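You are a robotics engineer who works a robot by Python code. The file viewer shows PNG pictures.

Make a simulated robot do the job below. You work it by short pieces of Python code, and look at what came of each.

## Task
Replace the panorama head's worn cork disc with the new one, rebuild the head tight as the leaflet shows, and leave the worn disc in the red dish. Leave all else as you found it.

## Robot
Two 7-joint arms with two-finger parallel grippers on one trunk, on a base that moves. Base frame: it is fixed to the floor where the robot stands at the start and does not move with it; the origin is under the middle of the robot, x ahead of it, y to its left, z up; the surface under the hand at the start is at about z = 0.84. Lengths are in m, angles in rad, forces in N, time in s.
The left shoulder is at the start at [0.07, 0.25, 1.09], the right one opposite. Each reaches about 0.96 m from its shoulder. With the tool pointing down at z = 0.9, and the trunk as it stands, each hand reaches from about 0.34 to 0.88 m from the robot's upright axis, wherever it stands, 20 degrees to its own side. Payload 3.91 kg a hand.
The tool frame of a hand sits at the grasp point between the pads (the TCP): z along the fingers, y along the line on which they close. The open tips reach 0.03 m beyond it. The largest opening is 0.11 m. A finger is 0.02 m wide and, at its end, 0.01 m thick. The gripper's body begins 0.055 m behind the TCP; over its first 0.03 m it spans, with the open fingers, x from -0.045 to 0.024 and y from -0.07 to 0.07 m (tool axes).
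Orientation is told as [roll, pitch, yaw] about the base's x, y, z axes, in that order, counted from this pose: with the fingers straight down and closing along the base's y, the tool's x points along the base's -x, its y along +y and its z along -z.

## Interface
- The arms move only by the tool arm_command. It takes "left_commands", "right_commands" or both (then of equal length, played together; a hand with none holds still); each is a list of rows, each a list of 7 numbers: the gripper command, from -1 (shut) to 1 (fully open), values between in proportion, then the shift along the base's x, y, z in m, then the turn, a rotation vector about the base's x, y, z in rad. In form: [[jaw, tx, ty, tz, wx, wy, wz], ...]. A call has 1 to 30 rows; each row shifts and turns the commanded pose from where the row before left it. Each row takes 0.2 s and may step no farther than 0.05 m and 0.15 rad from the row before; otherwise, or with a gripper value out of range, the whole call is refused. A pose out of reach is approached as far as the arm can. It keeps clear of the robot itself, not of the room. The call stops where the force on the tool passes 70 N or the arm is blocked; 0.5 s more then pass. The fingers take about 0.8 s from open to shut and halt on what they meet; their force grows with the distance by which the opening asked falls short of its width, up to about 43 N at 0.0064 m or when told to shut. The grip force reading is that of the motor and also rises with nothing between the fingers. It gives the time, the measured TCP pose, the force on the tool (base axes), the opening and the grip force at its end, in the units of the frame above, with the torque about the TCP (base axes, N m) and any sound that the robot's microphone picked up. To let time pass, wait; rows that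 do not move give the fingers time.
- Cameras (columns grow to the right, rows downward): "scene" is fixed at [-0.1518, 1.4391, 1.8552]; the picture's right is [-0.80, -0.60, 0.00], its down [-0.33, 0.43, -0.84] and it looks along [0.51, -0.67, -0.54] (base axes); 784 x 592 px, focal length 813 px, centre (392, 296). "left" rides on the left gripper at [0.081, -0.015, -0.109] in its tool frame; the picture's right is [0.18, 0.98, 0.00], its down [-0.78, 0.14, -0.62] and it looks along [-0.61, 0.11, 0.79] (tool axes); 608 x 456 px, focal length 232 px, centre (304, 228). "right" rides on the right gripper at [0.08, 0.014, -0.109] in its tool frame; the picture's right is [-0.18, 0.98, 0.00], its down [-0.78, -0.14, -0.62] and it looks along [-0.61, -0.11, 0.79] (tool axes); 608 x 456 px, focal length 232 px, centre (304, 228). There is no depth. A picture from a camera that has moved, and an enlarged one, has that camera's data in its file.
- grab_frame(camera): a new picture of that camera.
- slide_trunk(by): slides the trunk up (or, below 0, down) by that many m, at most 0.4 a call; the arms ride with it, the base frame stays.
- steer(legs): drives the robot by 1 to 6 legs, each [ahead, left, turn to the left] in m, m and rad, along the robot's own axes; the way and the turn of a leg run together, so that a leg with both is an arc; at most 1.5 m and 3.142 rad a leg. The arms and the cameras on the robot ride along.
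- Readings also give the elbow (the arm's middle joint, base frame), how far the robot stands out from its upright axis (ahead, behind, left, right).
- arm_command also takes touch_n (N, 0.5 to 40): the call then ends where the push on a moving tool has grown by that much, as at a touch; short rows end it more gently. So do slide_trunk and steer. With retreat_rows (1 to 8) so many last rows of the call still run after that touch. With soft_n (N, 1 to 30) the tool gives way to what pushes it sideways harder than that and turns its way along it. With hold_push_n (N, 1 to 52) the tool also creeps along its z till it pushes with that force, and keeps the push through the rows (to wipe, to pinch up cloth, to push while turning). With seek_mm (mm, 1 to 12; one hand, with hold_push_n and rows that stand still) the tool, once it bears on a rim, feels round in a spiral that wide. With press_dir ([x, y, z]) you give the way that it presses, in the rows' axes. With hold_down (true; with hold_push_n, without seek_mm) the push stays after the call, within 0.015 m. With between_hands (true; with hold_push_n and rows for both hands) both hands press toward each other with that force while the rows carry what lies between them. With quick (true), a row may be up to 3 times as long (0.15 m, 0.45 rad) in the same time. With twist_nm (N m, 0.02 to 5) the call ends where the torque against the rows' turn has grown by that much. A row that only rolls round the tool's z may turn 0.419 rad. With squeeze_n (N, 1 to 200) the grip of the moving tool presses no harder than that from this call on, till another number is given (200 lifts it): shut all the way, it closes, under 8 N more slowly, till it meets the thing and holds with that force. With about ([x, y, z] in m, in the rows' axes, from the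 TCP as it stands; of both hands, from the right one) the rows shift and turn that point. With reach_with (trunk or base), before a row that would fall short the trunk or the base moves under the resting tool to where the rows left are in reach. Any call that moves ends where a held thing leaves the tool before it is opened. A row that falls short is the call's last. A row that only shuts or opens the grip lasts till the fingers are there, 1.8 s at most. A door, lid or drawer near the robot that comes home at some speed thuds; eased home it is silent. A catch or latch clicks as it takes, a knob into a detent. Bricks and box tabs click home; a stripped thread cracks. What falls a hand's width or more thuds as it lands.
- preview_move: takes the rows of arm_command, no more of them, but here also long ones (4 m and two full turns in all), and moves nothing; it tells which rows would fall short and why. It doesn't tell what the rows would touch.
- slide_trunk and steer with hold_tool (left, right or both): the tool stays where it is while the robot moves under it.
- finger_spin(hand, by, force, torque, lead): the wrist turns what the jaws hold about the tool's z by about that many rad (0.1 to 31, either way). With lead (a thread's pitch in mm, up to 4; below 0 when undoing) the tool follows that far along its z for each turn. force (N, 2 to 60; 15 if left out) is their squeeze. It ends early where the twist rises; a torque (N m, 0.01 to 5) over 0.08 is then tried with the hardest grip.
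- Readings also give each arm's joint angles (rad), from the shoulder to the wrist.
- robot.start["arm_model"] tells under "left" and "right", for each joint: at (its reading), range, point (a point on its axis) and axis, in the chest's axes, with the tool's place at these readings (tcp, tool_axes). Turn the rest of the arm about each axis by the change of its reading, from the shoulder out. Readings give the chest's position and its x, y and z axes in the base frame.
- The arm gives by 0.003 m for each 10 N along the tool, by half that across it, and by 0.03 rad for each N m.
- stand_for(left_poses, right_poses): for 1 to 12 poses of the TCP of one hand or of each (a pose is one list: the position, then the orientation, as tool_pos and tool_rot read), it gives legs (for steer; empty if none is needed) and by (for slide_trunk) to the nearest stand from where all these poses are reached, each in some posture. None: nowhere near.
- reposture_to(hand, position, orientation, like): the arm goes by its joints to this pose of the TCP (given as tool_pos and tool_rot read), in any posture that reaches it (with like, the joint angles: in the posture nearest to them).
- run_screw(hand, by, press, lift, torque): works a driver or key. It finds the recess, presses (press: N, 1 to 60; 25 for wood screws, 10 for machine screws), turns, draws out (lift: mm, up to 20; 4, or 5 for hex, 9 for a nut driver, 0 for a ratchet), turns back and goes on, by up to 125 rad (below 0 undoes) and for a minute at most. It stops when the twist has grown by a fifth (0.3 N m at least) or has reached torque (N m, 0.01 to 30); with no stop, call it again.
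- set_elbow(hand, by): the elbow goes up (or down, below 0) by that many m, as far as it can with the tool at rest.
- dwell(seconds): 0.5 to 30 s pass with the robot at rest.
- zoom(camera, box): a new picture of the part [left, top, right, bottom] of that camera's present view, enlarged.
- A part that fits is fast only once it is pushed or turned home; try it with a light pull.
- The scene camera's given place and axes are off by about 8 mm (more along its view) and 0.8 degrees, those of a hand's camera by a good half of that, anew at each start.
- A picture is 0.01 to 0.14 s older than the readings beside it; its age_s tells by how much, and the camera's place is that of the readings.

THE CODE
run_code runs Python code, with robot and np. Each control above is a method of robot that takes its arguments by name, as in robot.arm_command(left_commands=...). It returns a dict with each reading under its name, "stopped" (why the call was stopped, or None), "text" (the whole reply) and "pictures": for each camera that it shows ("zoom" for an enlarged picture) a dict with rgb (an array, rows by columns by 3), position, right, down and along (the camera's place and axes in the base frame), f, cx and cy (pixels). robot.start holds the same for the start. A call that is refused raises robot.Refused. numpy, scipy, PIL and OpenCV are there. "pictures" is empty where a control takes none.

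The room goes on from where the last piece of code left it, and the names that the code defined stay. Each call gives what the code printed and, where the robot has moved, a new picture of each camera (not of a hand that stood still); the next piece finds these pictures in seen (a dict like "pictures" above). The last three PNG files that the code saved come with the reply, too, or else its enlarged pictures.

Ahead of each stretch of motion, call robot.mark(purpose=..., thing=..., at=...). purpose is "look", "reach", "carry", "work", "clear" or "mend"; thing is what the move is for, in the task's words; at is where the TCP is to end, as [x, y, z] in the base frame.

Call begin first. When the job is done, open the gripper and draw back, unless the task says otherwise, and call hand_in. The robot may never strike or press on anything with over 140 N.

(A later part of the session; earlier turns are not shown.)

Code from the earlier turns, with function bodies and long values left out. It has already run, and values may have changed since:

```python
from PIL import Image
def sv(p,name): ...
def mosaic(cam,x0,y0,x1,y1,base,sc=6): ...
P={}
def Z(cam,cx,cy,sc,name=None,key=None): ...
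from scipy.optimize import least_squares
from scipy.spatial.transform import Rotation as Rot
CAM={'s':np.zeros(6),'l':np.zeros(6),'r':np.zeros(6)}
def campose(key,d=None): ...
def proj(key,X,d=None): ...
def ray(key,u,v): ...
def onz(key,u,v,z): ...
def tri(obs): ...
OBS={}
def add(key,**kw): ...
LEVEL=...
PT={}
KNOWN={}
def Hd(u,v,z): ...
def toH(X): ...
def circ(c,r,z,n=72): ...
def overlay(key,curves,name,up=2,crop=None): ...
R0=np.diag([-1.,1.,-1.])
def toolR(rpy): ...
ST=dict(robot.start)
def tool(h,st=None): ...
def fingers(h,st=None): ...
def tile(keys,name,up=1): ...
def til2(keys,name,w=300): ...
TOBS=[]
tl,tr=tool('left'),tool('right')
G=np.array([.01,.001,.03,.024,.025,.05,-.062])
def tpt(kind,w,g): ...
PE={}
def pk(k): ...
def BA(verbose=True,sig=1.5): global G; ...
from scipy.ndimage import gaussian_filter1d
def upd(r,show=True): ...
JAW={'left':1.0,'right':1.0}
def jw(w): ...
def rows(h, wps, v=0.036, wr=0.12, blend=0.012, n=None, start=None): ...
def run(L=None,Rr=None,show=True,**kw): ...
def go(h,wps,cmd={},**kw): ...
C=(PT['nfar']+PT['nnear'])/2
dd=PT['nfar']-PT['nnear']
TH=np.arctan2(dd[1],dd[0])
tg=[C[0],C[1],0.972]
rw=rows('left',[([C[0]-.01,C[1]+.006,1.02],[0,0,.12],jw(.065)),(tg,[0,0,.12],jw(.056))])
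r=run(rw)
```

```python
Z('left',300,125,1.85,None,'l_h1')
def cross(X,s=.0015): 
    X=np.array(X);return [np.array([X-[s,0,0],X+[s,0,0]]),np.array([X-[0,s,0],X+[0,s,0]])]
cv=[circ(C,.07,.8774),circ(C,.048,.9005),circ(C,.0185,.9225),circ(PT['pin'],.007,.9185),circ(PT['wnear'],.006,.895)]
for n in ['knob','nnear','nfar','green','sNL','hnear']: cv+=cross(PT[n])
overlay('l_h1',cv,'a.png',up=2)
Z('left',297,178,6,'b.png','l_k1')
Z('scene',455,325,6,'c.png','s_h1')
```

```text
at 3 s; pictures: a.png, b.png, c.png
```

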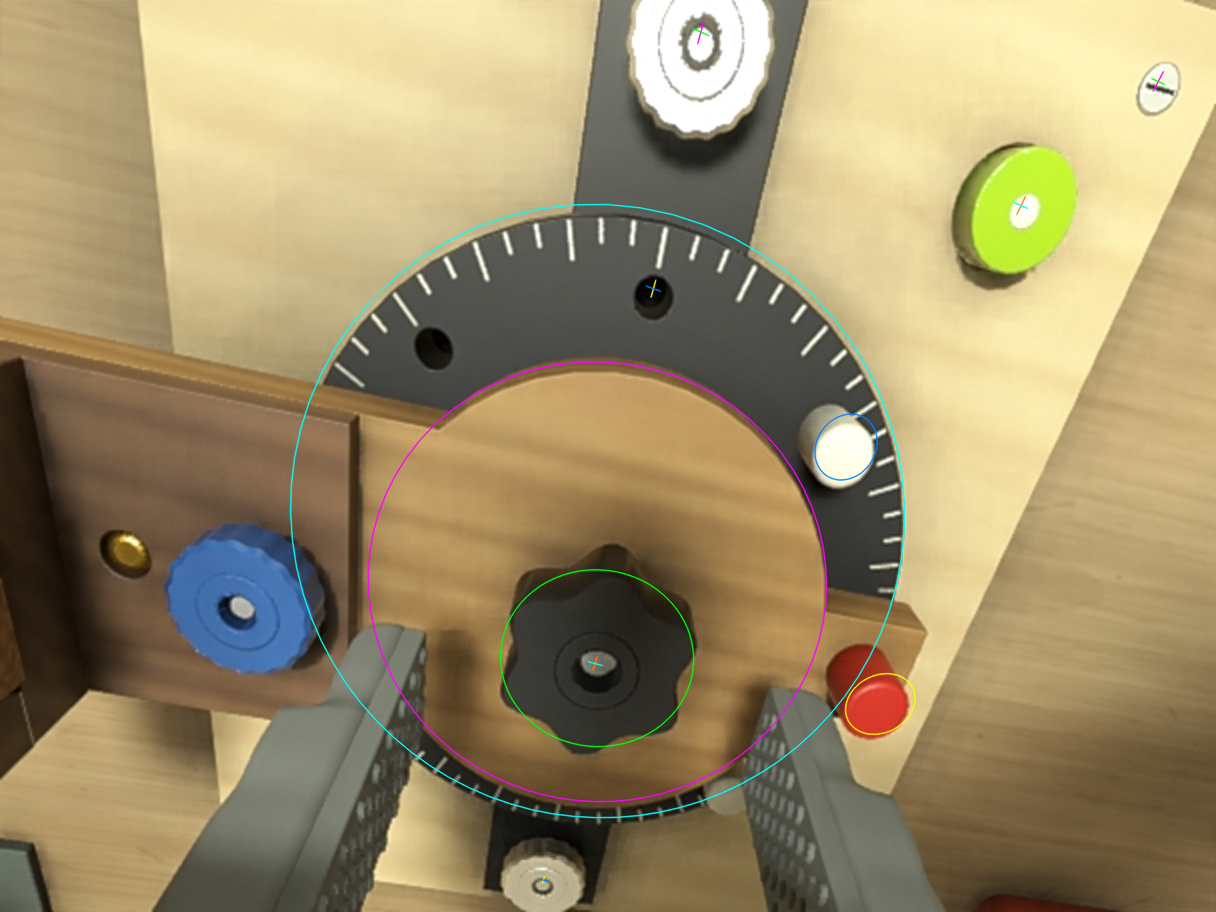

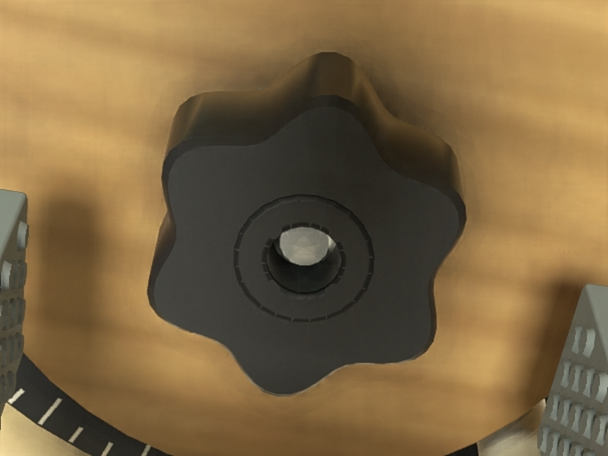

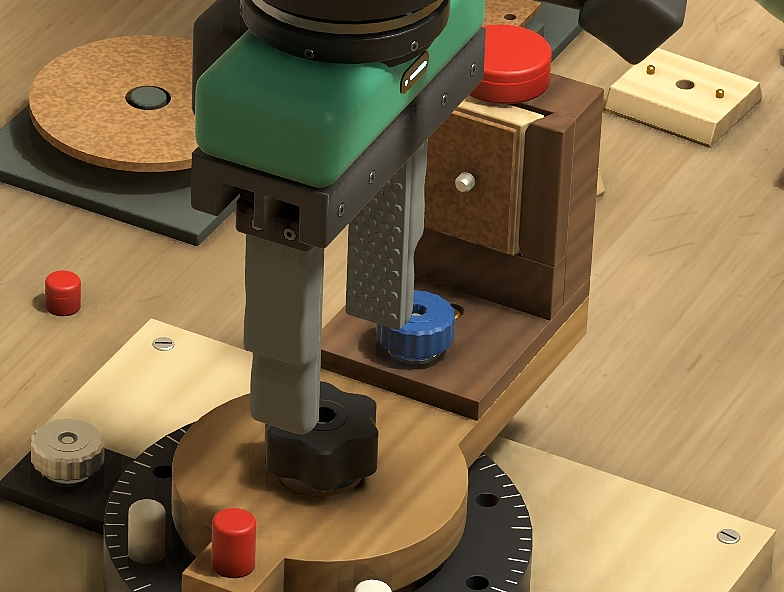

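```python
def addU(key,up,**kw): add(key,**{n:((u+.5)/up-.5,(v+.5)/up-.5) for n,(u,v) in kw.items()})
addU('l_h1',2,nnear=(701,42),sNL=(1159,88),green=(1024,211),hnear=(653,297),wnear=(843,455),pin=(877,709),nfar=(543,884),h45=(434,348),blue=(237,610))
add('l_k1',knob=(304,258)); add('r_head',h45=(349,76)); add('s_h1',h45=(487,499),hnear=(478,583),sFR=(163,344),sNR=(728,536),blue=(417,309),upNR=(603,89))
add('s_head',blue=(477,129)); add('r_head',upNR=(245,199))
LEVEL[3].append('h45')
t1=tool('left')
for i,uv in [(3,(341,210)),(2,(372,177)),(1,(444,101)),(0,(473,70))]: TOBS.append(('s_h1',t1,('sc',i),uv))
TOBS.append(('s_h1',t1,('tip',-1,-1),(348,313)));TOBS.append(('s_h1',t1,('tip',1,-1),(397,330)))
BA()
C=(PT['nfar']+PT['nnear'])/2; dd=PT['nfar']-PT['nnear']; TH=np.arctan2(dd[1],dd[0]); print(C,TH,np.linalg.norm(dd))
print([np.degrees(np.arctan2(*(onz('l_k1',u,v,PT['knob'][2])-PT['knob'])[[1,0]])).round(1) for u,v in [(327,105),(460,215),(428,350),(277,395),(151,303),(175,158)]])
print([np.linalg.norm(onz('l_k1',u,v,PT['knob'][2])-PT['knob']).round(4) for u,v in [(327,105),(460,215),(428,350),(277,395),(151,303),(175,158)]])
for z in (.912,.914,.916,.918): print(z,(onz('l_k1',304,245,z)-PT['knob']).round(4))
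```

```text
knob [0.5397 0.358  0.9233] [0.6 0.4 1.3] {}
pin [0.5338 0.4161 0.9188] [0.7 0.6 1.4] {'l_head': [-1.0, 3.0]}
wfar [0.5764 0.403  0.8957] [0.7 0.6 1.3] {}
wnear [0.4948 0.395  0.8957] [0.6 0.6 1.3] {}
nfar [0.6343 0.3676 0.8781] [0.8 0.6 1.4] {}
nnear [0.4453 0.3486 0.878 ] [0.6 0.5 1.4] {}
sFR [0.6565 0.2808 0.8586] [0.8 0.6 1.3] {}
green [0.4487 0.4174 0.8678] [0.6 0.5 1.4] {}
hfar [0.598  0.3638 0.8781] [0.8 0.7 1.3] {}
hnear [0.482  0.3523 0.878 ] [0.6 0.5 1.3] {}
sNR [0.4409 0.2603 0.8585] [0.7 0.8 1.4] {}
sNL [0.4239 0.4349 0.8585] [0.6 0.6 1.4] {}
sFL [0.6392 0.4561 0.8585] [0.9 0.7 1.4] {}
newc [0.7512 0.1572 0.8633] [1.  0.6 1.6] {}
mFL [0.7958 0.2119 0.8459] [1.2 0.7 1.5] {}
mNL [0.6966 0.2018 0.8459] [0.9 0.6 1.5] {}
mNR [0.7061 0.1028 0.8459] [1.  0.7 1.5] {}
cap2 [0.6952 0.365  0.8501] [1.4 1.  1.6] {'r_head': [1.0, 3.0]}
cap3 [0.7732 0.0381 0.8502] [1.3 1.4 1.6] {}
cap4 [ 0.773  -0.0123  0.8502] [1.3 1.3 1.6] {}
h45 [0.503  0.3131 0.878 ] [0.6 0.5 1.3] {}
blue [0.5458 0.2923 0.9251] [0.8 0.9 1.5] {}
upNR [0.5211 0.2205 0.9838] [0.6 0.5 1.3] {}
[('l_sc0', [-0.0, -0.0]), ('l_sc1', [0.0, -0.0]), ('l_sc2', [0.0, -0.0]), ('l_sc3', [-0.0, 0.0]), ('r_sc0', [1.0, 0.0]), ('r_sc1', [-1.0, 1.0]), ('r_sc2', [-1.0, -0.0]), ('r_sc3', [0.0, -1.0]), ('s_ta', [-1.0, 1.0]), ('s_ta', [-1.0, 2.0]), ('s_ta', [2.0, -0.0]), ('s_tb', [0.0, 1.0]), ('s_tb', [1.0, 2.0]), ('s_tb', [1.0, -0.0]), ('s_tb', [2.0, -1.0]), ('s_ta', [-1.0, -0.0]), ('s_ta', [1.0, 1.0]), ('s_tb', [-0.0, 1.0]), ('s_tb', [-1.0, -0.0]), ('l_ta', [1.0, 0.0]), ('l_ta', [2.0, 3.0]), ('l_tb', [0.0, -0.0]), ('l_tb', [-2.0, -2.0]), ('r_ta', [-2.0, 1.0]), ('r_ta', [-1.0, -2.0]), ('r_tb', [2.0, -0.0]), ('r_tb', [0.0, -1.0]), ('s_h1', [-0.0, -0.0]), ('s_h1', [-0.0, -1.0]), ('s_h1', [1.0, -3.0]), ('s_h1', [1.0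, -3.0]), ('s_h1', [-3.0, -2.0]), ('s_h1', [3.0, -2.0])]
{'s': array([ 0.0019, -0.0001,  0.0072,  0.0054,  0.0004,  0.0102]), 'l': array([ 0.0032,  0.0019,  0.0116, -0.0022,  0.0042,  0.007 ]), 'r': array([-0.0033, -0.0012,  0.002 ,  0.0009, -0.0035,  0.0006])} [ 0.0098  0.0011  0.0298  0.024   0.0255  0.0465 -0.0643] 26.29656305298097 [0.0024 0.0022 0.0029 0.0014 0.0016 0.0015 0.0002 0.0007 0.0011 0.0022
 0.0015 0.0011 0.0002 0.0007 0.0011 0.0022 0.0016 0.0011 0.0001 0.0003
 0.001  0.0004 0.0002 0.0004 0.0011]
[0.539758   0.35809465 0.87805812] 0.09991341345412791 0.1899471833465376
[np.float64(-173.0), np.float64(121.4), np.float64(66.2), np.float64(7.0), np.float64(-53.3), np.float64(-113.1)]
[np.float64(0.0182), np.float64(0.0191), np.float64(0.0205), np.float64(0.0202), np.float64(0.0195), np.float64(0.0184)]
0.912 [ 0.0044  0.0014 -0.0113]
0.914 [ 0.0034  0.0012 -0.0093]
0.916 [ 0.0024  0.0009 -0.0073]
0.918 [ 0.0015  0.0007 -0.0053]
at 3 s; pictures: none, as the robot has not moved
```

```python
tg=[C[0],C[1],0.938]
robot.mark(purpose='reach',thing='star knob',at=tg)
r=go('left',[(tg,[0,0,.12],jw(.046))],v=.015)
Z('left',297,185,3,'a.png','l_k2')
```

```text
t 4.6 stopped: None
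  left [0.5397, 0.3579, 0.9374] [-0.002, -0.006, 0.12] F [0.0, -0.2, -0.3] T [-0.02, 0.01, 0.03] w 0.0465 0.1
  right [0.5537, 0.0778, 1.1105] [-0.001, 0.002, 0.0] F [0.2, -0.2, -0.3] T [0.03, -0.02, 0.01] w 0.1102 0.0
   ["left joints allow a turn about the tool's z of: [3.84, -2.443]"]
at 5 s; pictures: scene, left, a.png
```

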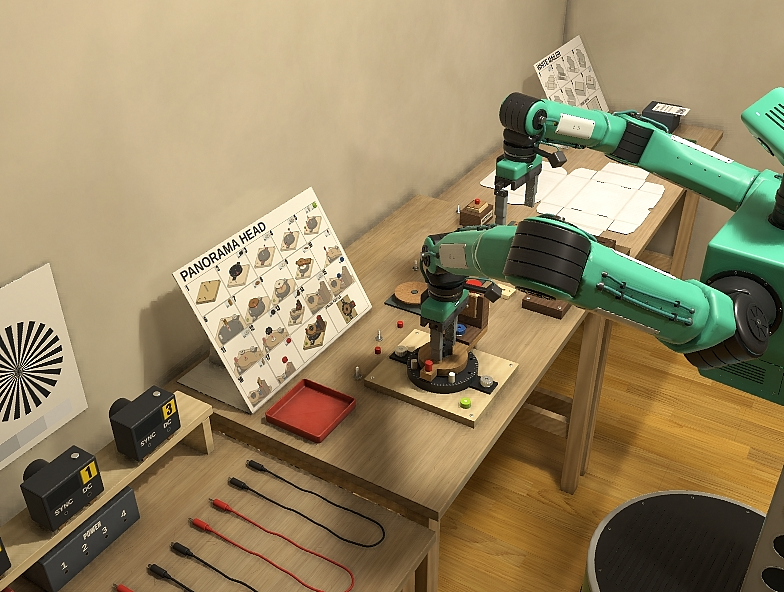

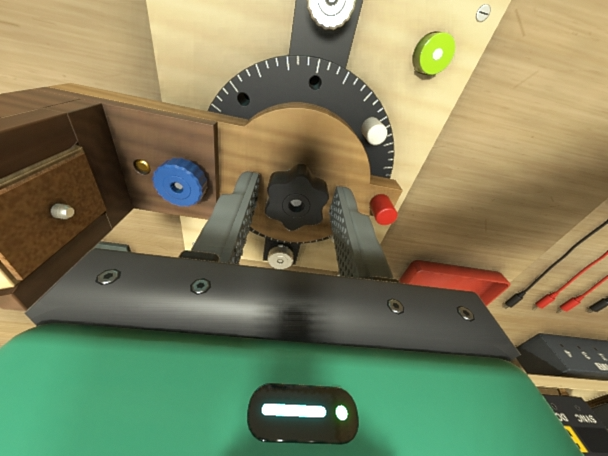

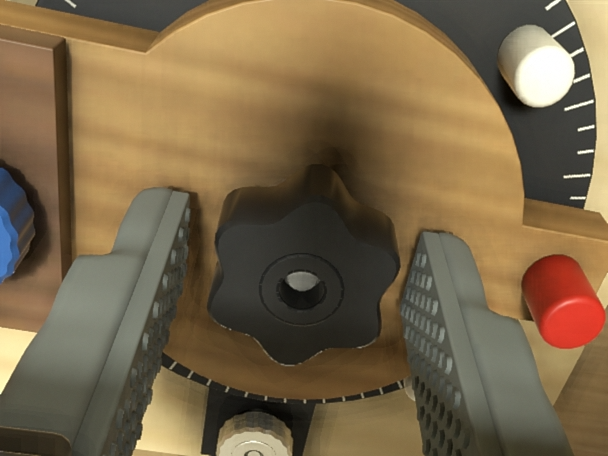

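```python
print(onz('l_k2',301,289,PT['knob'][2]))
robot.mark(purpose='work',thing='star knob: loosen',at=[C[0],C[1],0.938])
r=run([[-1,0,0,0,0,0,0]])
log=[]
for i in range(8):
    r=run([[-1,0,0,0,0,0,0.02]],show=False)
    log.append((r['left_tool_rot'][2],r['left_wrist_torque'][2],r['left_force'],r['left_grip_width'],r['time'])); print(log[-1])
    tq=[abs(l[1]) for l in log]
    if len(tq)>2 and tq[-1]<0.7*max(tq): break
    if tq[-1]>2: break
```

```text
[0.53950921 0.35751754 0.92325599]
t 5.5 stopped: None
  left [0.5398, 0.3584, 0.9374] [-0.002, -0.006, 0.12] F [-1.3, -2.1, -0.1] T [0.01, -0.03, 0.04] w 0.0347 42.7
  right [0.5537, 0.0778, 1.1105] [-0.001, 0.002, 0.0] F [0.0, -0.1, -0.1] T [0.01, 0.03, 0.02] w 0.1102 0.1
   ["left joints allow a turn about the tool's z of: [3.84, -2.443]"]
(0.136, -0.11, [-1.3, -1.9, 0.4], 0.0347, 6.0)
(0.162, -0.13, [1.4, 1.1, -0.2], 0.0347, 6.6)
(0.175, -0.09, [1.4, 1.5, 0.4], 0.0347, 7.0)
at 7 s; pictures: scene, left
```

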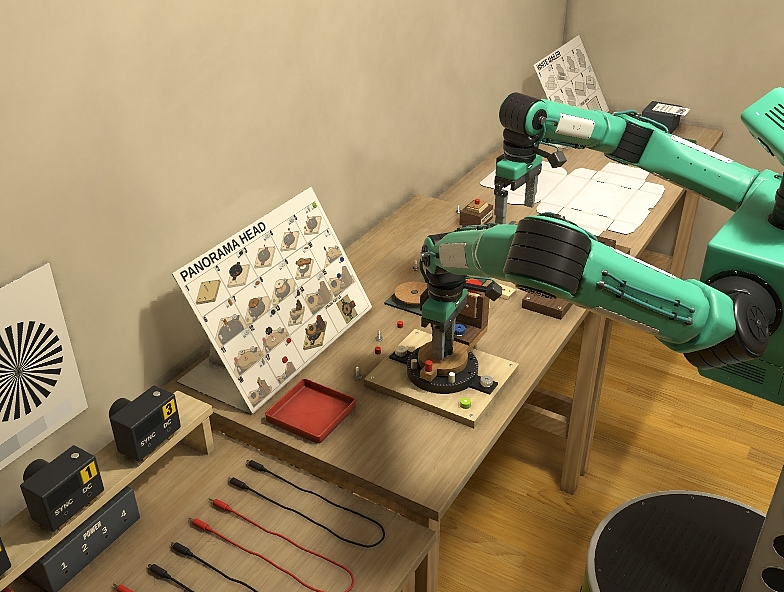

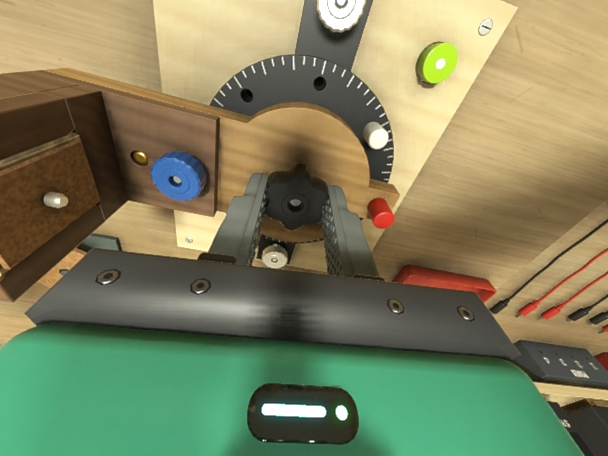

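```python
robot.mark(purpose='work',thing='star knob: unscrew',at=[C[0],C[1],0.941])
r=upd(robot.finger_spin(hand='left',by=-12.57,force=15,torque=0.4,lead=-1.25))
Z('left',297,195,5,'a.png','l_k3'); Z('scene',445,345,6,'b.png','s_k3')
```

```text
t 67.5 stopped: None
  left [0.5405, 0.3577, 0.941] [0.002, 0.0, 0.206] F [-0.2, -0.8, 1.2] T [-0.02, -0.01, 0.02] w 0.0543 0.0
  right [0.5537, 0.0779, 1.1105] [-0.001, 0.002, 0.0] F [-0.5, 0.6, -1.0] T [0.03, 0.03, 0.0] w 0.1102 0.0
   ['fingers rolled: -12.566', 'strokes: 6']
at 67 s; pictures: scene, left, a.png, b.png
```

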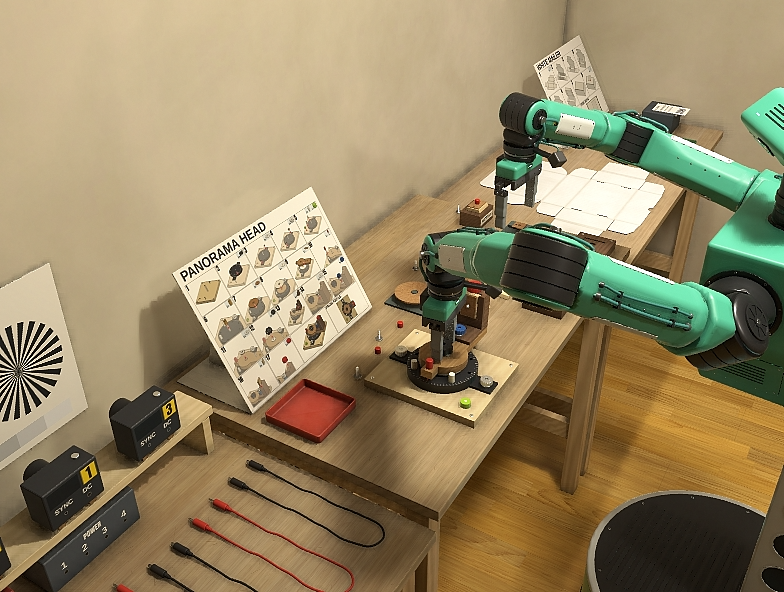

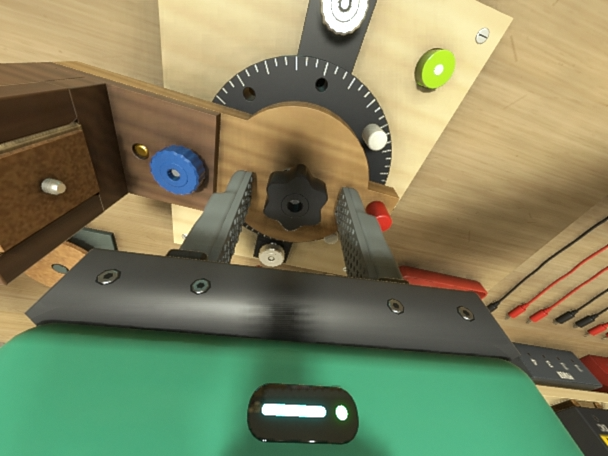

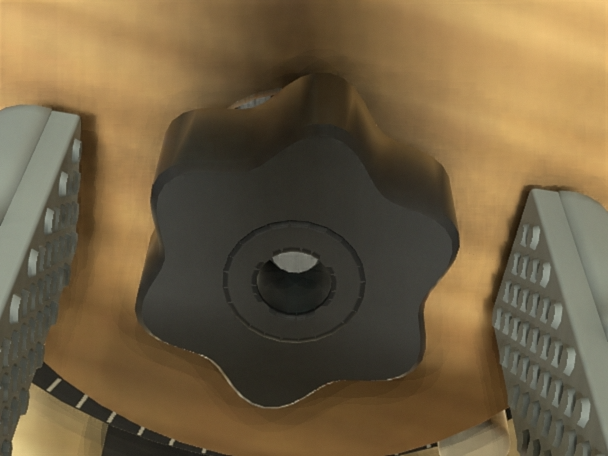

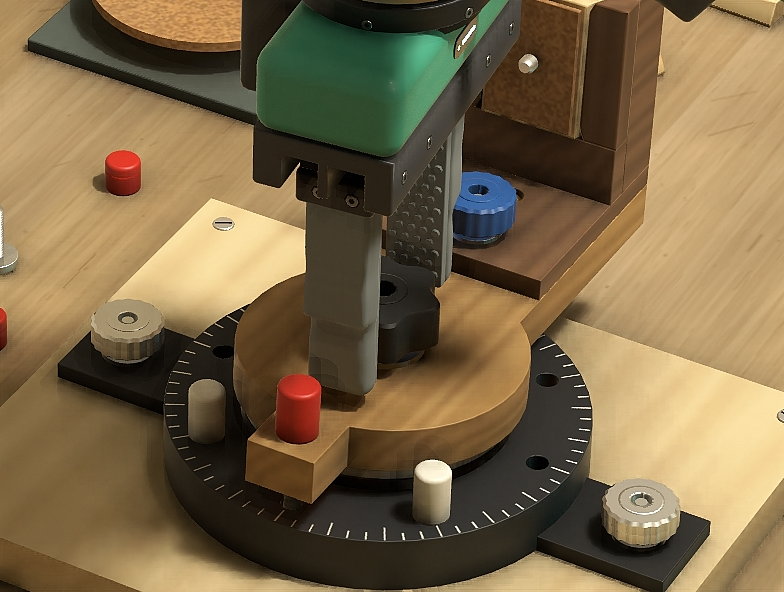

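```python
Z('scene',455,325,6,'a.png','s_h3')
Z('left',260,150,2,'b.png','l_h3')
P['r_h3']=Z('right',510,90,2.6,'c.png')
U=np.array([np.cos(TH),np.sin(TH),0]);V=np.array([-np.sin(TH),np.cos(TH),0]);K=np.array([0,0,1.])
def Rgrip(a):
    z=V*np.cos(a)-K*np.sin(a);x=V*np.sin(a)+K*np.cos(a);return np.array([x,np.cross(z,x),z]).T
def rpy(R): return Rot.from_matrix(R@R0.T).as_euler('xyz')
Rg=Rgrip(np.radians(40)); pg=Hd(0,-.128,.935); print(rpy(Rg),pg)
pre=pg-Rg[:,2]*.06
rw=rows('right',[(pre,rpy(Rg),jw(.09)),(pg,None,None)]); print(len(rw))
print(robot.preview_move(right_commands=rw)['text'])
print(robot.stand_for(right_poses=[list(pg)+list(rpy(Rg))])['text'])
for z in (.924,.925,.926,.927,.928): print(z,onz('l_k3',294,281,z).round(4),onz('s_k3',383,287,z).round(4))
```

```text
[ 1.11022302e-16  8.72664626e-01 -1.47088291e+00] [0.55252565 0.23073301 0.935     ]
20
every row is in reach
legs: []
by: 0.0
0.924 [0.5408 0.3574 0.924 ] [0.5411 0.3554 0.924 ]
0.925 [0.5401 0.3572 0.925 ] [0.5403 0.3566 0.925 ]
0.926 [0.5395 0.357  0.926 ] [0.5396 0.3577 0.926 ]
0.927 [0.5389 0.3568 0.927 ] [0.5388 0.3589 0.927 ]
0.928 [0.5383 0.3566 0.928 ] [0.5381 0.3601 0.928 ]
at 67 s; pictures: scene, a.png, b.png, c.png
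```

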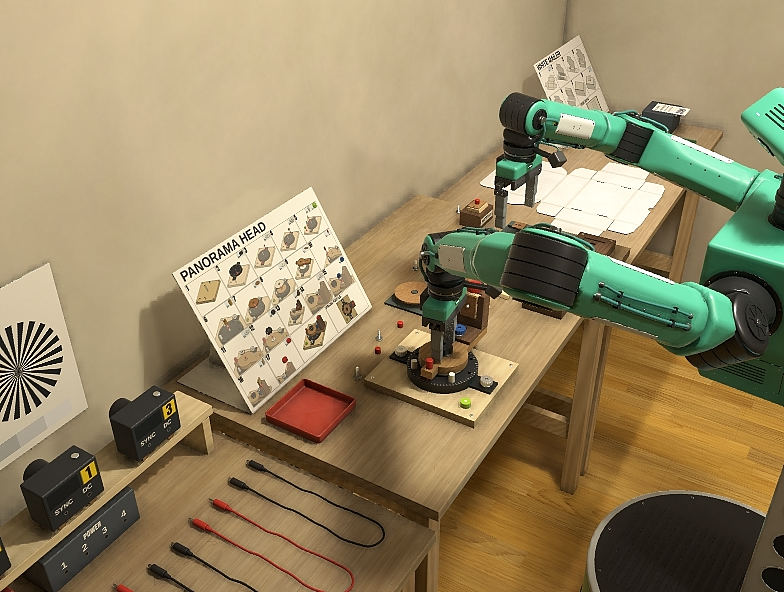

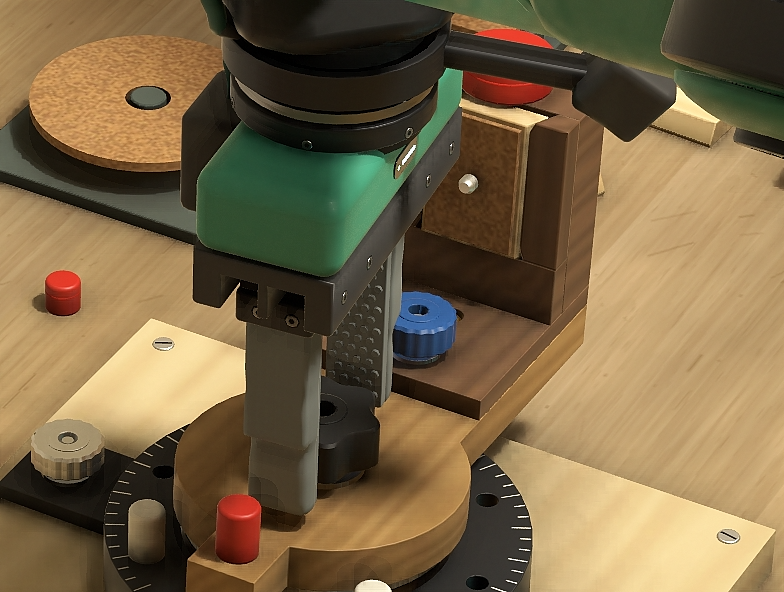

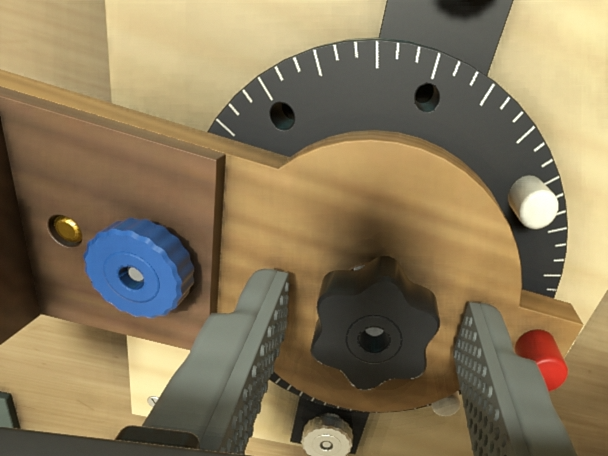

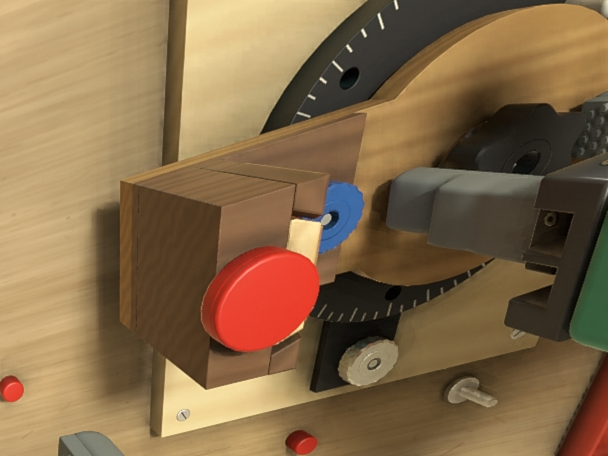

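```python
RM={}
RM['upNR']=PT['upNR'].copy(); RM['blue']=PT['blue'].copy()
RM['footN']=tri([('r_head',371,110),('s_h1',477,404),('l_h1',176.3,210.3)])
RM['noseN']=tri([('s_head',307,416),('l_h1',462.8,315.8),('l_head',445,288)])
RM['upFR']=onz('r_head',225,386,RM['upNR'][2]); RM['noseF']=onz('s_head',243,390,RM['noseN'][2])
RM['pin']=PT['pin'].copy()
for n in RM: print(n,toH(RM[n]).round(4))
def fitrot(obs,x0=np.zeros(6),O=None):
    O=Hd(0,0,.885) if O is None else O
    def f(x):
        Rr=Rot.from_rotvec(x[3:]).as_matrix()
        return np.concatenate([proj(k,O+x[:3]+Rr@(RM[n]-O))-np.array(uv) for n,k,uv in obs])
    s=least_squares(f,x0,x_scale=.001,loss='soft_l1'); B=np.array([U,V,K])
    print('shift uvz mm',(B@s.x[:3]*1000).round(2),'rot uvz deg',np.degrees(B@s.x[3:]).round(2),'res',s.fun.round(1))
    return s.x
xr=fitrot([('upNR','r_h3',(220,207)),('upFR','r_h3',(206,387)),('blue','s_h3',(418,310)),('blue','l_h3',(131,277)),('blue','r_h3',(330,219)),
 ('footN','r_h3',(365,113)),('footN','s_h3',(479,402)),('footN','l_h3',(217,159)),('noseN','s_k3',(313,463)),('noseN','l_h3',(582,324)),('noseF','s_k3',(247,437))])
print(proj('l_h3',[PT['hnear'],PT['h45']]),proj('r_h3',[PT['h45'],PT['nfar']]))
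```

```text
upNR [-0.0323 -0.1351  0.9838]
blue [-5.000e-04 -6.610e-02  9.251e-01]
footN [-0.0317 -0.0498  0.9076]
noseN [-0.0112  0.07    0.9009]
upFR [ 0.0307 -0.1344  0.9838]
noseF [0.0125 0.0684 0.9009]
pin [-2.000e-04  5.830e-02  9.188e-01]
shift uvz mm [-0.54 -0.98  1.68] rot uvz deg [ 2.47 -0.2   0.5 ] res [ 0.6  0.1  0.3  0.6  2.8 -1.8  1.5 -1.1 -1.   1.3 -0.3  1.   1.6  0.9
  3.8  0.3  0.  -0.3 -0.1  0.8  2.  -0.3]
[[430.19850825  98.00936499]
 [285.37712607 116.56037487]] [[350.24983333  79.2531095 ]
 [374.80218958 363.6064395 ]]
at 67 s; pictures: none, as the robot has not moved
```

```python
O=Hd(0,0,.885); Rt=Rot.from_rotvec(xr[3:]).as_matrix()
pg1=O+xr[:3]+Rt@(pg-O); Rg1=Rt@Rg; print(pg1,rpy(Rg1))
pre=pg1-Rg1[:,2]*.075
rw=rows('right',[(pre,rpy(Rg1),jw(.095)),(pg1-Rg1[:,2]*.012,None,jw(.088))]); print(len(rw),robot.preview_move(right_commands=rw)['text'])
robot.mark(purpose='reach',thing="rotor's upright",at=list(pg1))
r=run(None,rw); print(r['right_joint angles'],r['right_elbow'])
```

```text
[0.55324641 0.22777729 0.93110745] [ 0.00608004  0.91580684 -1.4573609 ]
21 every row is in reach
t 72.6 stopped: None
  left [0.5404, 0.3577, 0.941] [0.002, 0.0, 0.206] F [1.0, -0.1, -0.2] T [-0.02, 0.0, 0.02] w 0.0543 0.1
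  right [0.5561, 0.2172, 0.9392] [0.005, 0.909, -1.463] F [0.3, -0.1, -0.2] T [0.01, 0.02, -0.04] w 0.088 0.0
   ["right joints allow a turn about the tool's z of: [5.061, -2.443]"]
[1.365, 0.14, -1.384, 1.508, -1.435, 0.859, -0.454] [0.463, -0.2873, 1.0081]
at 73 s; pictures: scene, right
```

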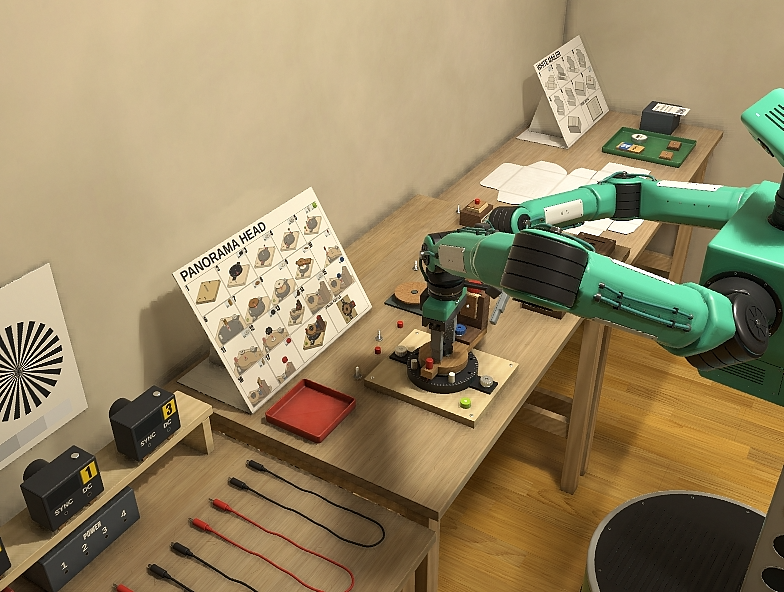

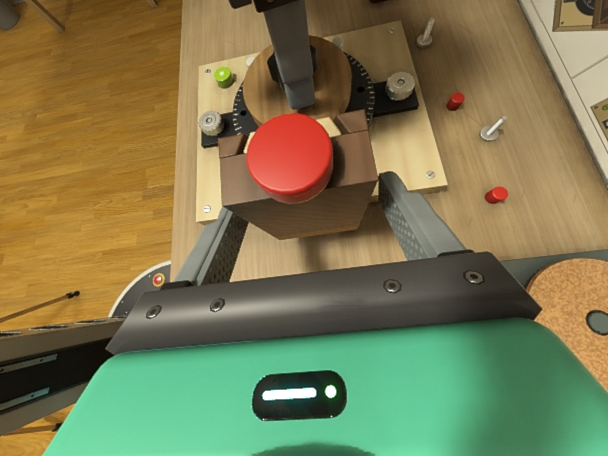

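```python
Z('right',315,130,2.2,None,'r_h4')
cv=[]
for n in ['nnear','nfar','green','sNL','sNR','sFR','hnear','hfar']: cv+=cross(PT[n])
for n in ['upNR','upFR']: cv+=cross(O+xr[:3]+Rt@(RM[n]-O))
overlay('r_h4',cv+fingers('right'),'a.png')
Z('right',570,300,4,'b.png','r_new4')
```

```text
at 73 s; pictures: a.png, b.png
```

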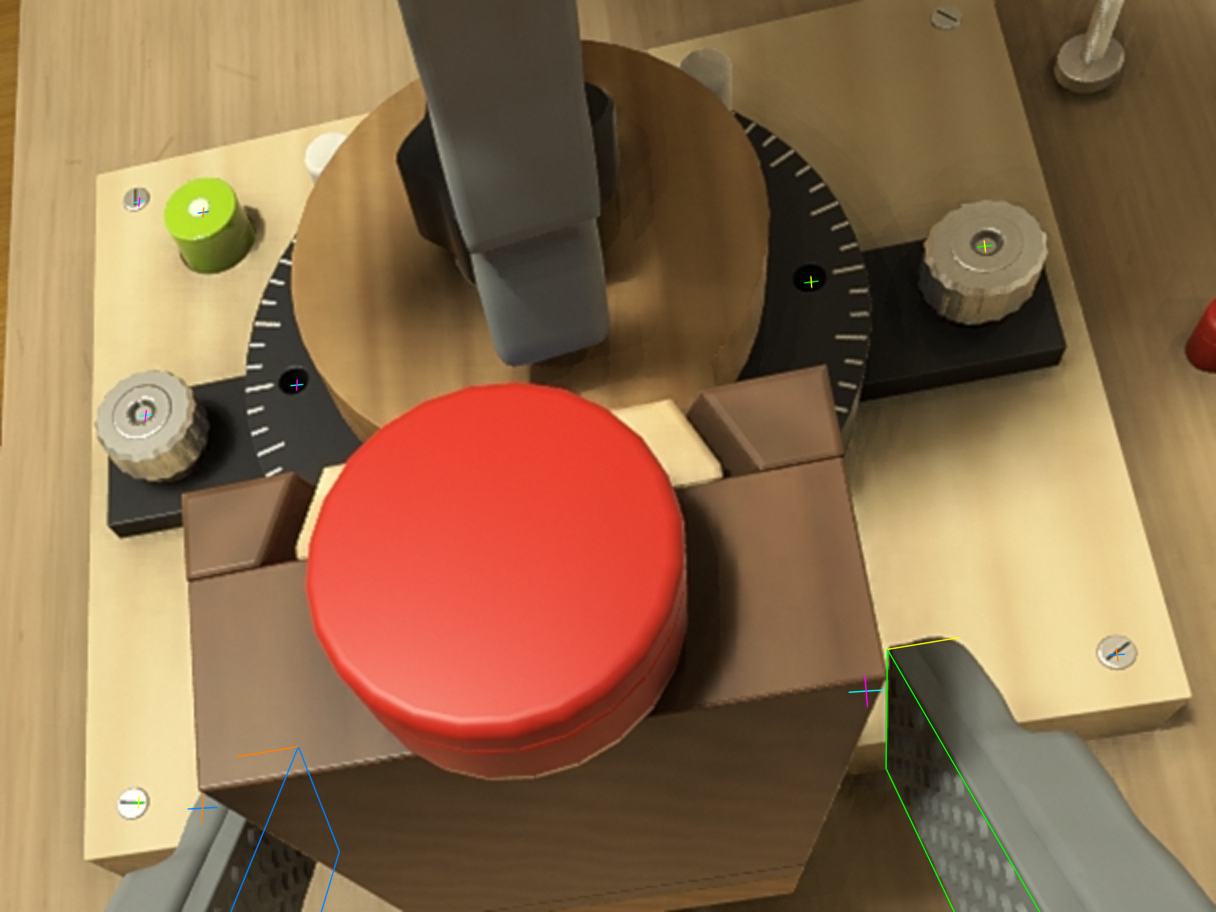

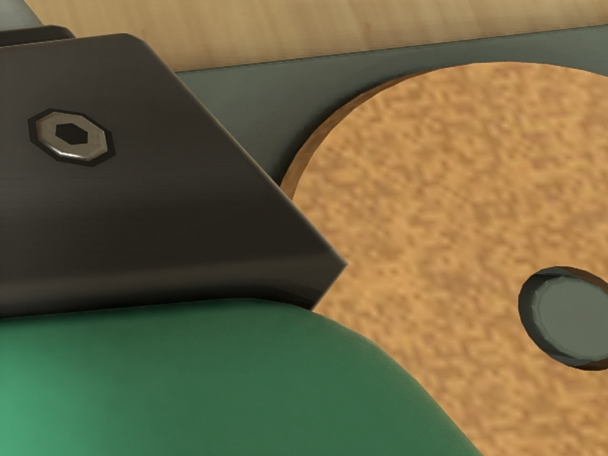

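```python
addU('r_h4',2,nnear=(144,412),nfar=(984,243),green=(199,208),sNL=(136,199),sNR=(133,803),sFR=(1117,652),hnear=(293,381),hfar=(810,278),sFL=(946,18))
add('r_new4',newc=(572,318)); add('s_h3',newc=(149,96))
BA(verbose=False)
for n in ['knob','nnear','nfar','hnear','hfar','newc','pin','upNR']: print(n,PT[n].round(4))
a=tri([('r_h4',99.8,394.8),('r_h3',220,207)]);b=tri([('r_h4',442.3,338.8),('r_h3',206,387)])
print(a,b,toH(a),toH(b),np.linalg.norm(a-b),np.arctan2(*(b-a)[[1,0]]),(b-a)[2])
```

```text
{'s': array([0.0019, 0.0005, 0.0085, 0.0059, 0.0005, 0.0102]), 'l': array([ 0.0032,  0.002 ,  0.0117, -0.002 ,  0.004 ,  0.007 ]), 'r': array([-0.0034, -0.0011,  0.0021,  0.0011, -0.0029,  0.0004])} [ 0.0098  0.001   0.0296  0.024   0.0254  0.0463 -0.0644] 28.51227484757137 [0.0022 0.0021 0.0027 0.0013 0.0014 0.0013 0.0002 0.0005 0.0008 0.002
 0.0014 0.001  0.0002 0.0005 0.0008 0.0018 0.0014 0.001  0.0001 0.0003
 0.0007 0.0004 0.0002 0.0003 0.0008]
knob [0.5396 0.358  0.9235]
nnear [0.4453 0.3487 0.8784]
nfar [0.6341 0.3675 0.8785]
hnear [0.4819 0.3524 0.8785]
hfar [0.5979 0.3637 0.8786]
newc [0.7508 0.157  0.8637]
pin [0.5337 0.416  0.9191]
upNR [0.5211 0.2204 0.984 ]
[0.52190344 0.21599022 0.97919711] [0.58774749 0.22689744 0.97221931] [-0.03194005 -0.13961479  0.97919711] [ 0.03466359 -0.13532973  0.97221931] 0.06710511686436704 0.16416162317409408 -0.0069778013986194765
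at 73 s; pictures: none, as the robot has not moved
```

```python
for z in (.978,.9795,.981):
    a=onz('r_h4',99.8,394.8,z);b=onz('r_h4',442.3,338.8,z)
    print(z,toH(a).round(4),toH(b).round(4),np.linalg.norm(a-b).round(4),np.arctan2(*(b-a)[[1,0]]).round(4))
a=onz('r_h4',99.8,394.8,.9795);b=onz('r_h4',442.3,338.8,.9795)
mid=(a+b)/2; yawr=np.arctan2(*(b-a)[[1,0]])
Rg1=Rot.from_rotvec([0,0,yawr-TH]).as_matrix()@Rot.from_rotvec(U*np.radians(2.47)).as_matrix()@Rg
pg1=pg1+Rg1[:,1]*((mid-pg1)@Rg1[:,1]); print(pg1,rpy(Rg1))
r=go('right',[(pg1,rpy(Rg1),jw(.074))],v=.008)
p,R_,w=tool('right'); print((mid-p)@R_[:,1], np.degrees(np.array([U,V,K])@Rot.from_matrix(R_@Rg1.T).as_rotvec()))
```

```text
0.978 [-0.0328 -0.1382  0.978 ] [ 0.0333 -0.1377  0.978 ] 0.0661 0.1072
0.9795 [-0.0321 -0.1388  0.9795] [ 0.0329 -0.1383  0.9795] 0.065 0.1072
0.981 [-0.0313 -0.1395  0.981 ] [ 0.0325 -0.139   0.981 ] 0.0638 0.1072
[0.55318913 0.22777112 0.93110745] [ 1.11022302e-16  9.15774259e-01 -1.46359560e+00]
t 73.6 stopped: None
  left [0.5405, 0.3578, 0.9409] [0.002, 0.0, 0.206] F [-0.5, 0.8, -1.0] T [0.01, -0.01, 0.0] w 0.0543 0.2
  right [0.5524, 0.228, 0.9308] [0.001, 0.918, -1.456] F [0.2, 0.0, -0.8] T [-0.01, 0.02, 0.02] w 0.0742 0.0
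   ["right joints allow a turn about the tool's z of: [5.061, -2.443]"]
0.0007360589857798487 [ 0.12790433 -0.03343699  0.38971939]
at 74 s; pictures: scene, right
```

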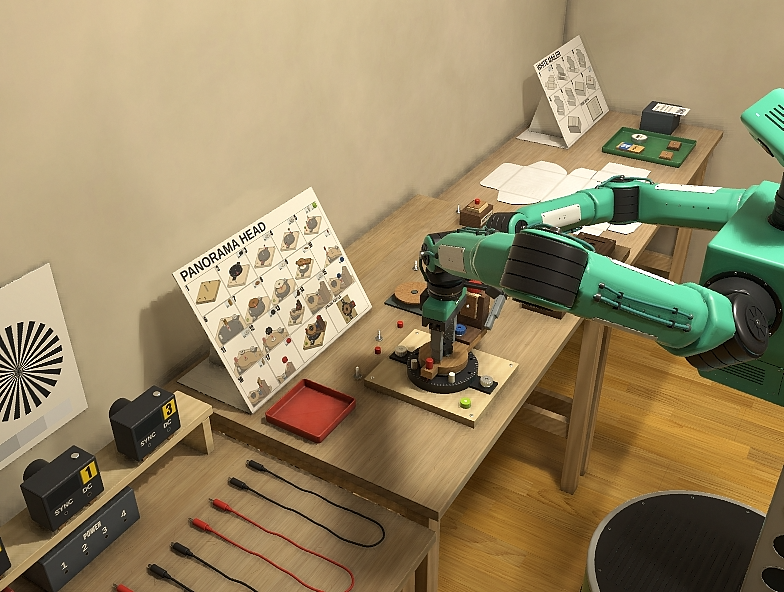

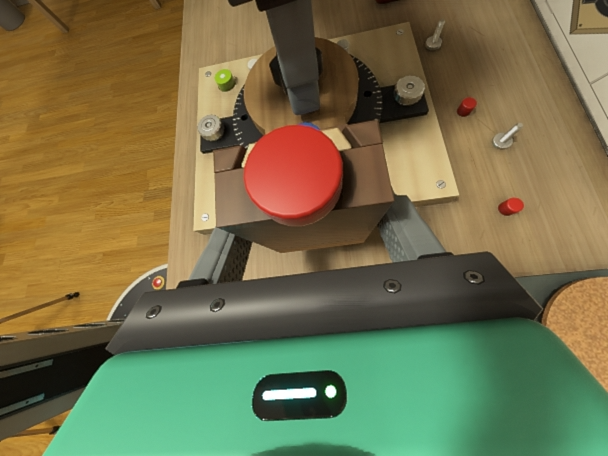

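```python
robot.mark(purpose='work',thing='rotor: hold it level',at=list(pg))
r=run(None,[[jw(.066),0,0,0,0,0,0],[-1,0,0,0,0,0,0]])
p,R_,w=tool('right')
# undo the measured tilt about the white disc's edge
piv=Hd(0,-.045,.8855); Rl=Rot.from_rotvec(-U*np.radians(2.47)).as_matrix()
pl=piv+Rl@(p-piv)+V*0.0008; Rlv=Rl@R_; print(pl,rpy(Rlv),pg)
r=go('right',[(pl,rpy(Rlv),-1)],n=5)
Z('scene',455,325,6,'a.png','s_h5'); Z('left',260,150,2,'b.png','l_h5'); Z('scene',445,345,6,'c.png','s_k5')
```

```text
t 75.1 stopped: None
  left [0.5405, 0.3578, 0.9409] [0.002, 0.0, 0.206] F [-0.3, 0.1, -0.3] T [-0.01, -0.03, 0.02] w 0.0543 0.0
  right [0.5525, 0.2279, 0.9306] [-0.002, 0.918, -1.463] F [0.8, 0.2, 0.4] T [0.01, -0.02, -0.12] w 0.0642 42.6
   ["right joints allow a turn about the tool's z of: [5.061, -2.443]"]
[0.55221838 0.23070929 0.93425646] [-0.00252992  0.87489164 -1.46341402] [0.55252565 0.23073301 0.935     ]
t 76.3 stopped: None
  left [0.5404, 0.3578, 0.9409] [0.002, 0.0, 0.206] F [-0.3, -0.3, 0.2] T [-0.01, -0.01, 0.02] w 0.0543 0.0
  right [0.5512, 0.2314, 0.9336] [-0.005, 0.88, -1.465] F [1.0, -1.4, -0.7] T [0.09, 0.06, 0.04] w 0.0642 42.9
   ["right joints allow a turn about the tool's z of: [4.887, -2.443]"]
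at 76 s; pictures: scene, right, a.png, b.png, c.png
```

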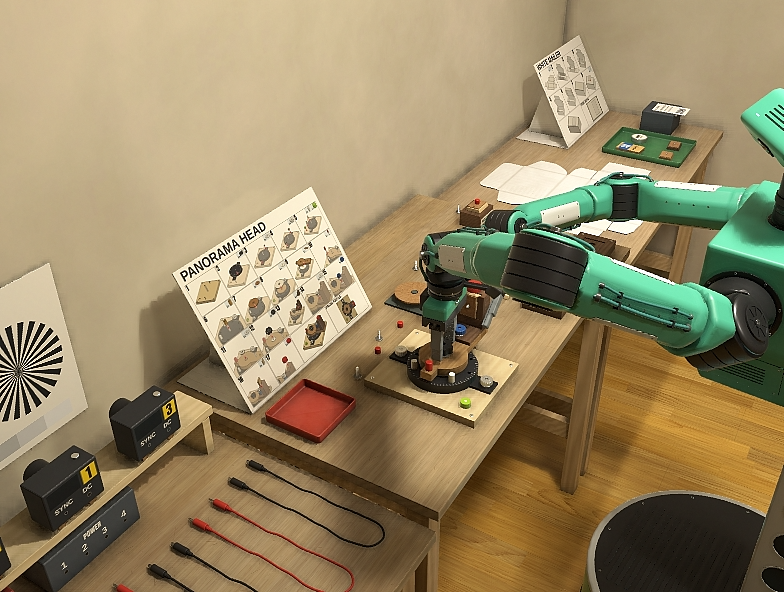

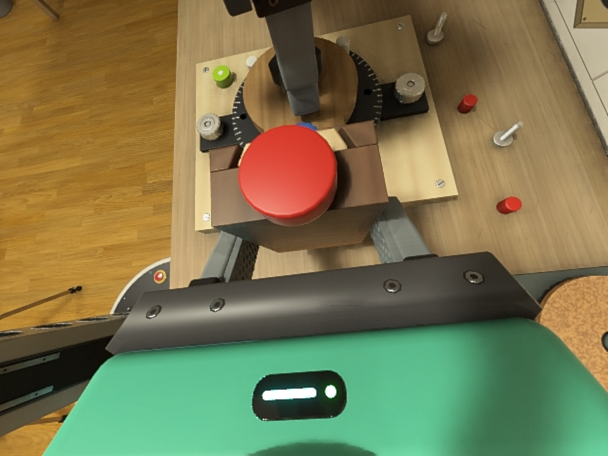

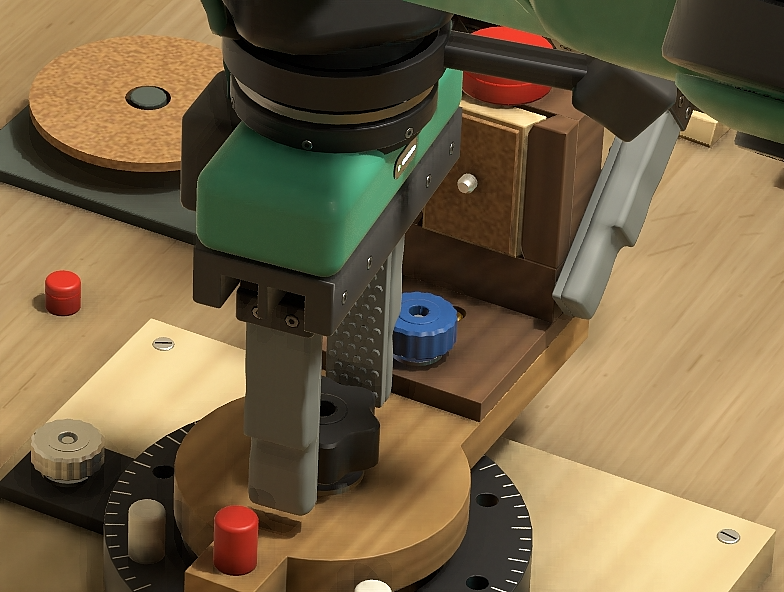

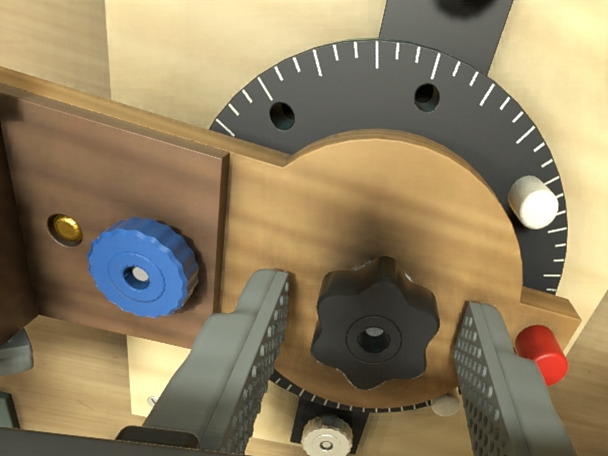

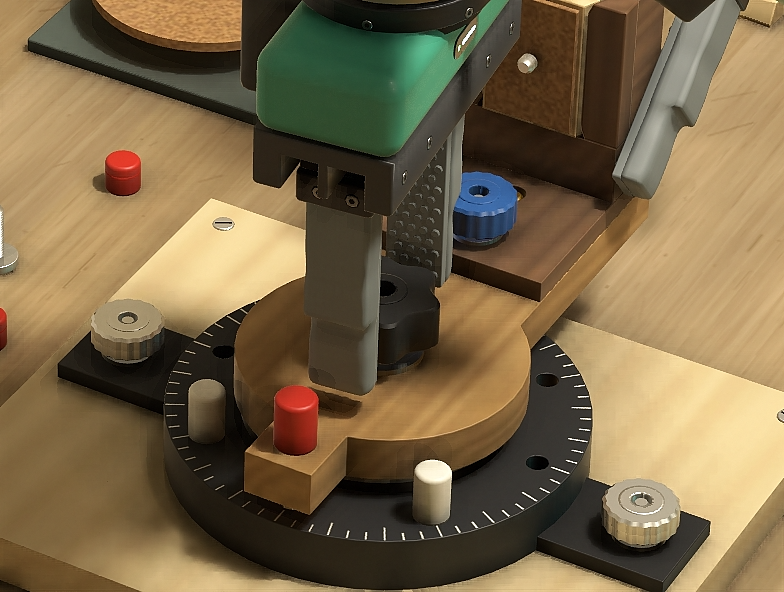

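```python
robot.mark(purpose='work',thing='star knob: unscrew',at=[C[0],C[1],0.947])
r=upd(robot.finger_spin(hand='left',by=-29.32,force=15,lead=-1.25))
Z('left',297,195,5,'a.png','l_k6'); Z('scene',445,345,6,'b.png','s_k6')
```

```text
t 139.0 stopped: None
  left [0.5409, 0.3582, 0.943] [0.006, 0.007, 2.145] F [0.3, -0.2, -0.4] T [0.03, -0.02, 0.01] w 0.0543 0.0
  right [0.5513, 0.2308, 0.9343] [-0.003, 0.883, -1.464] F [1.2, -0.5, -0.7] T [0.04, -0.03, -0.08] w 0.0642 42.5
   ['fingers rolled: -14.486', 'strokes: 6']
at 139 s; pictures: scene, left, a.png, b.png
```

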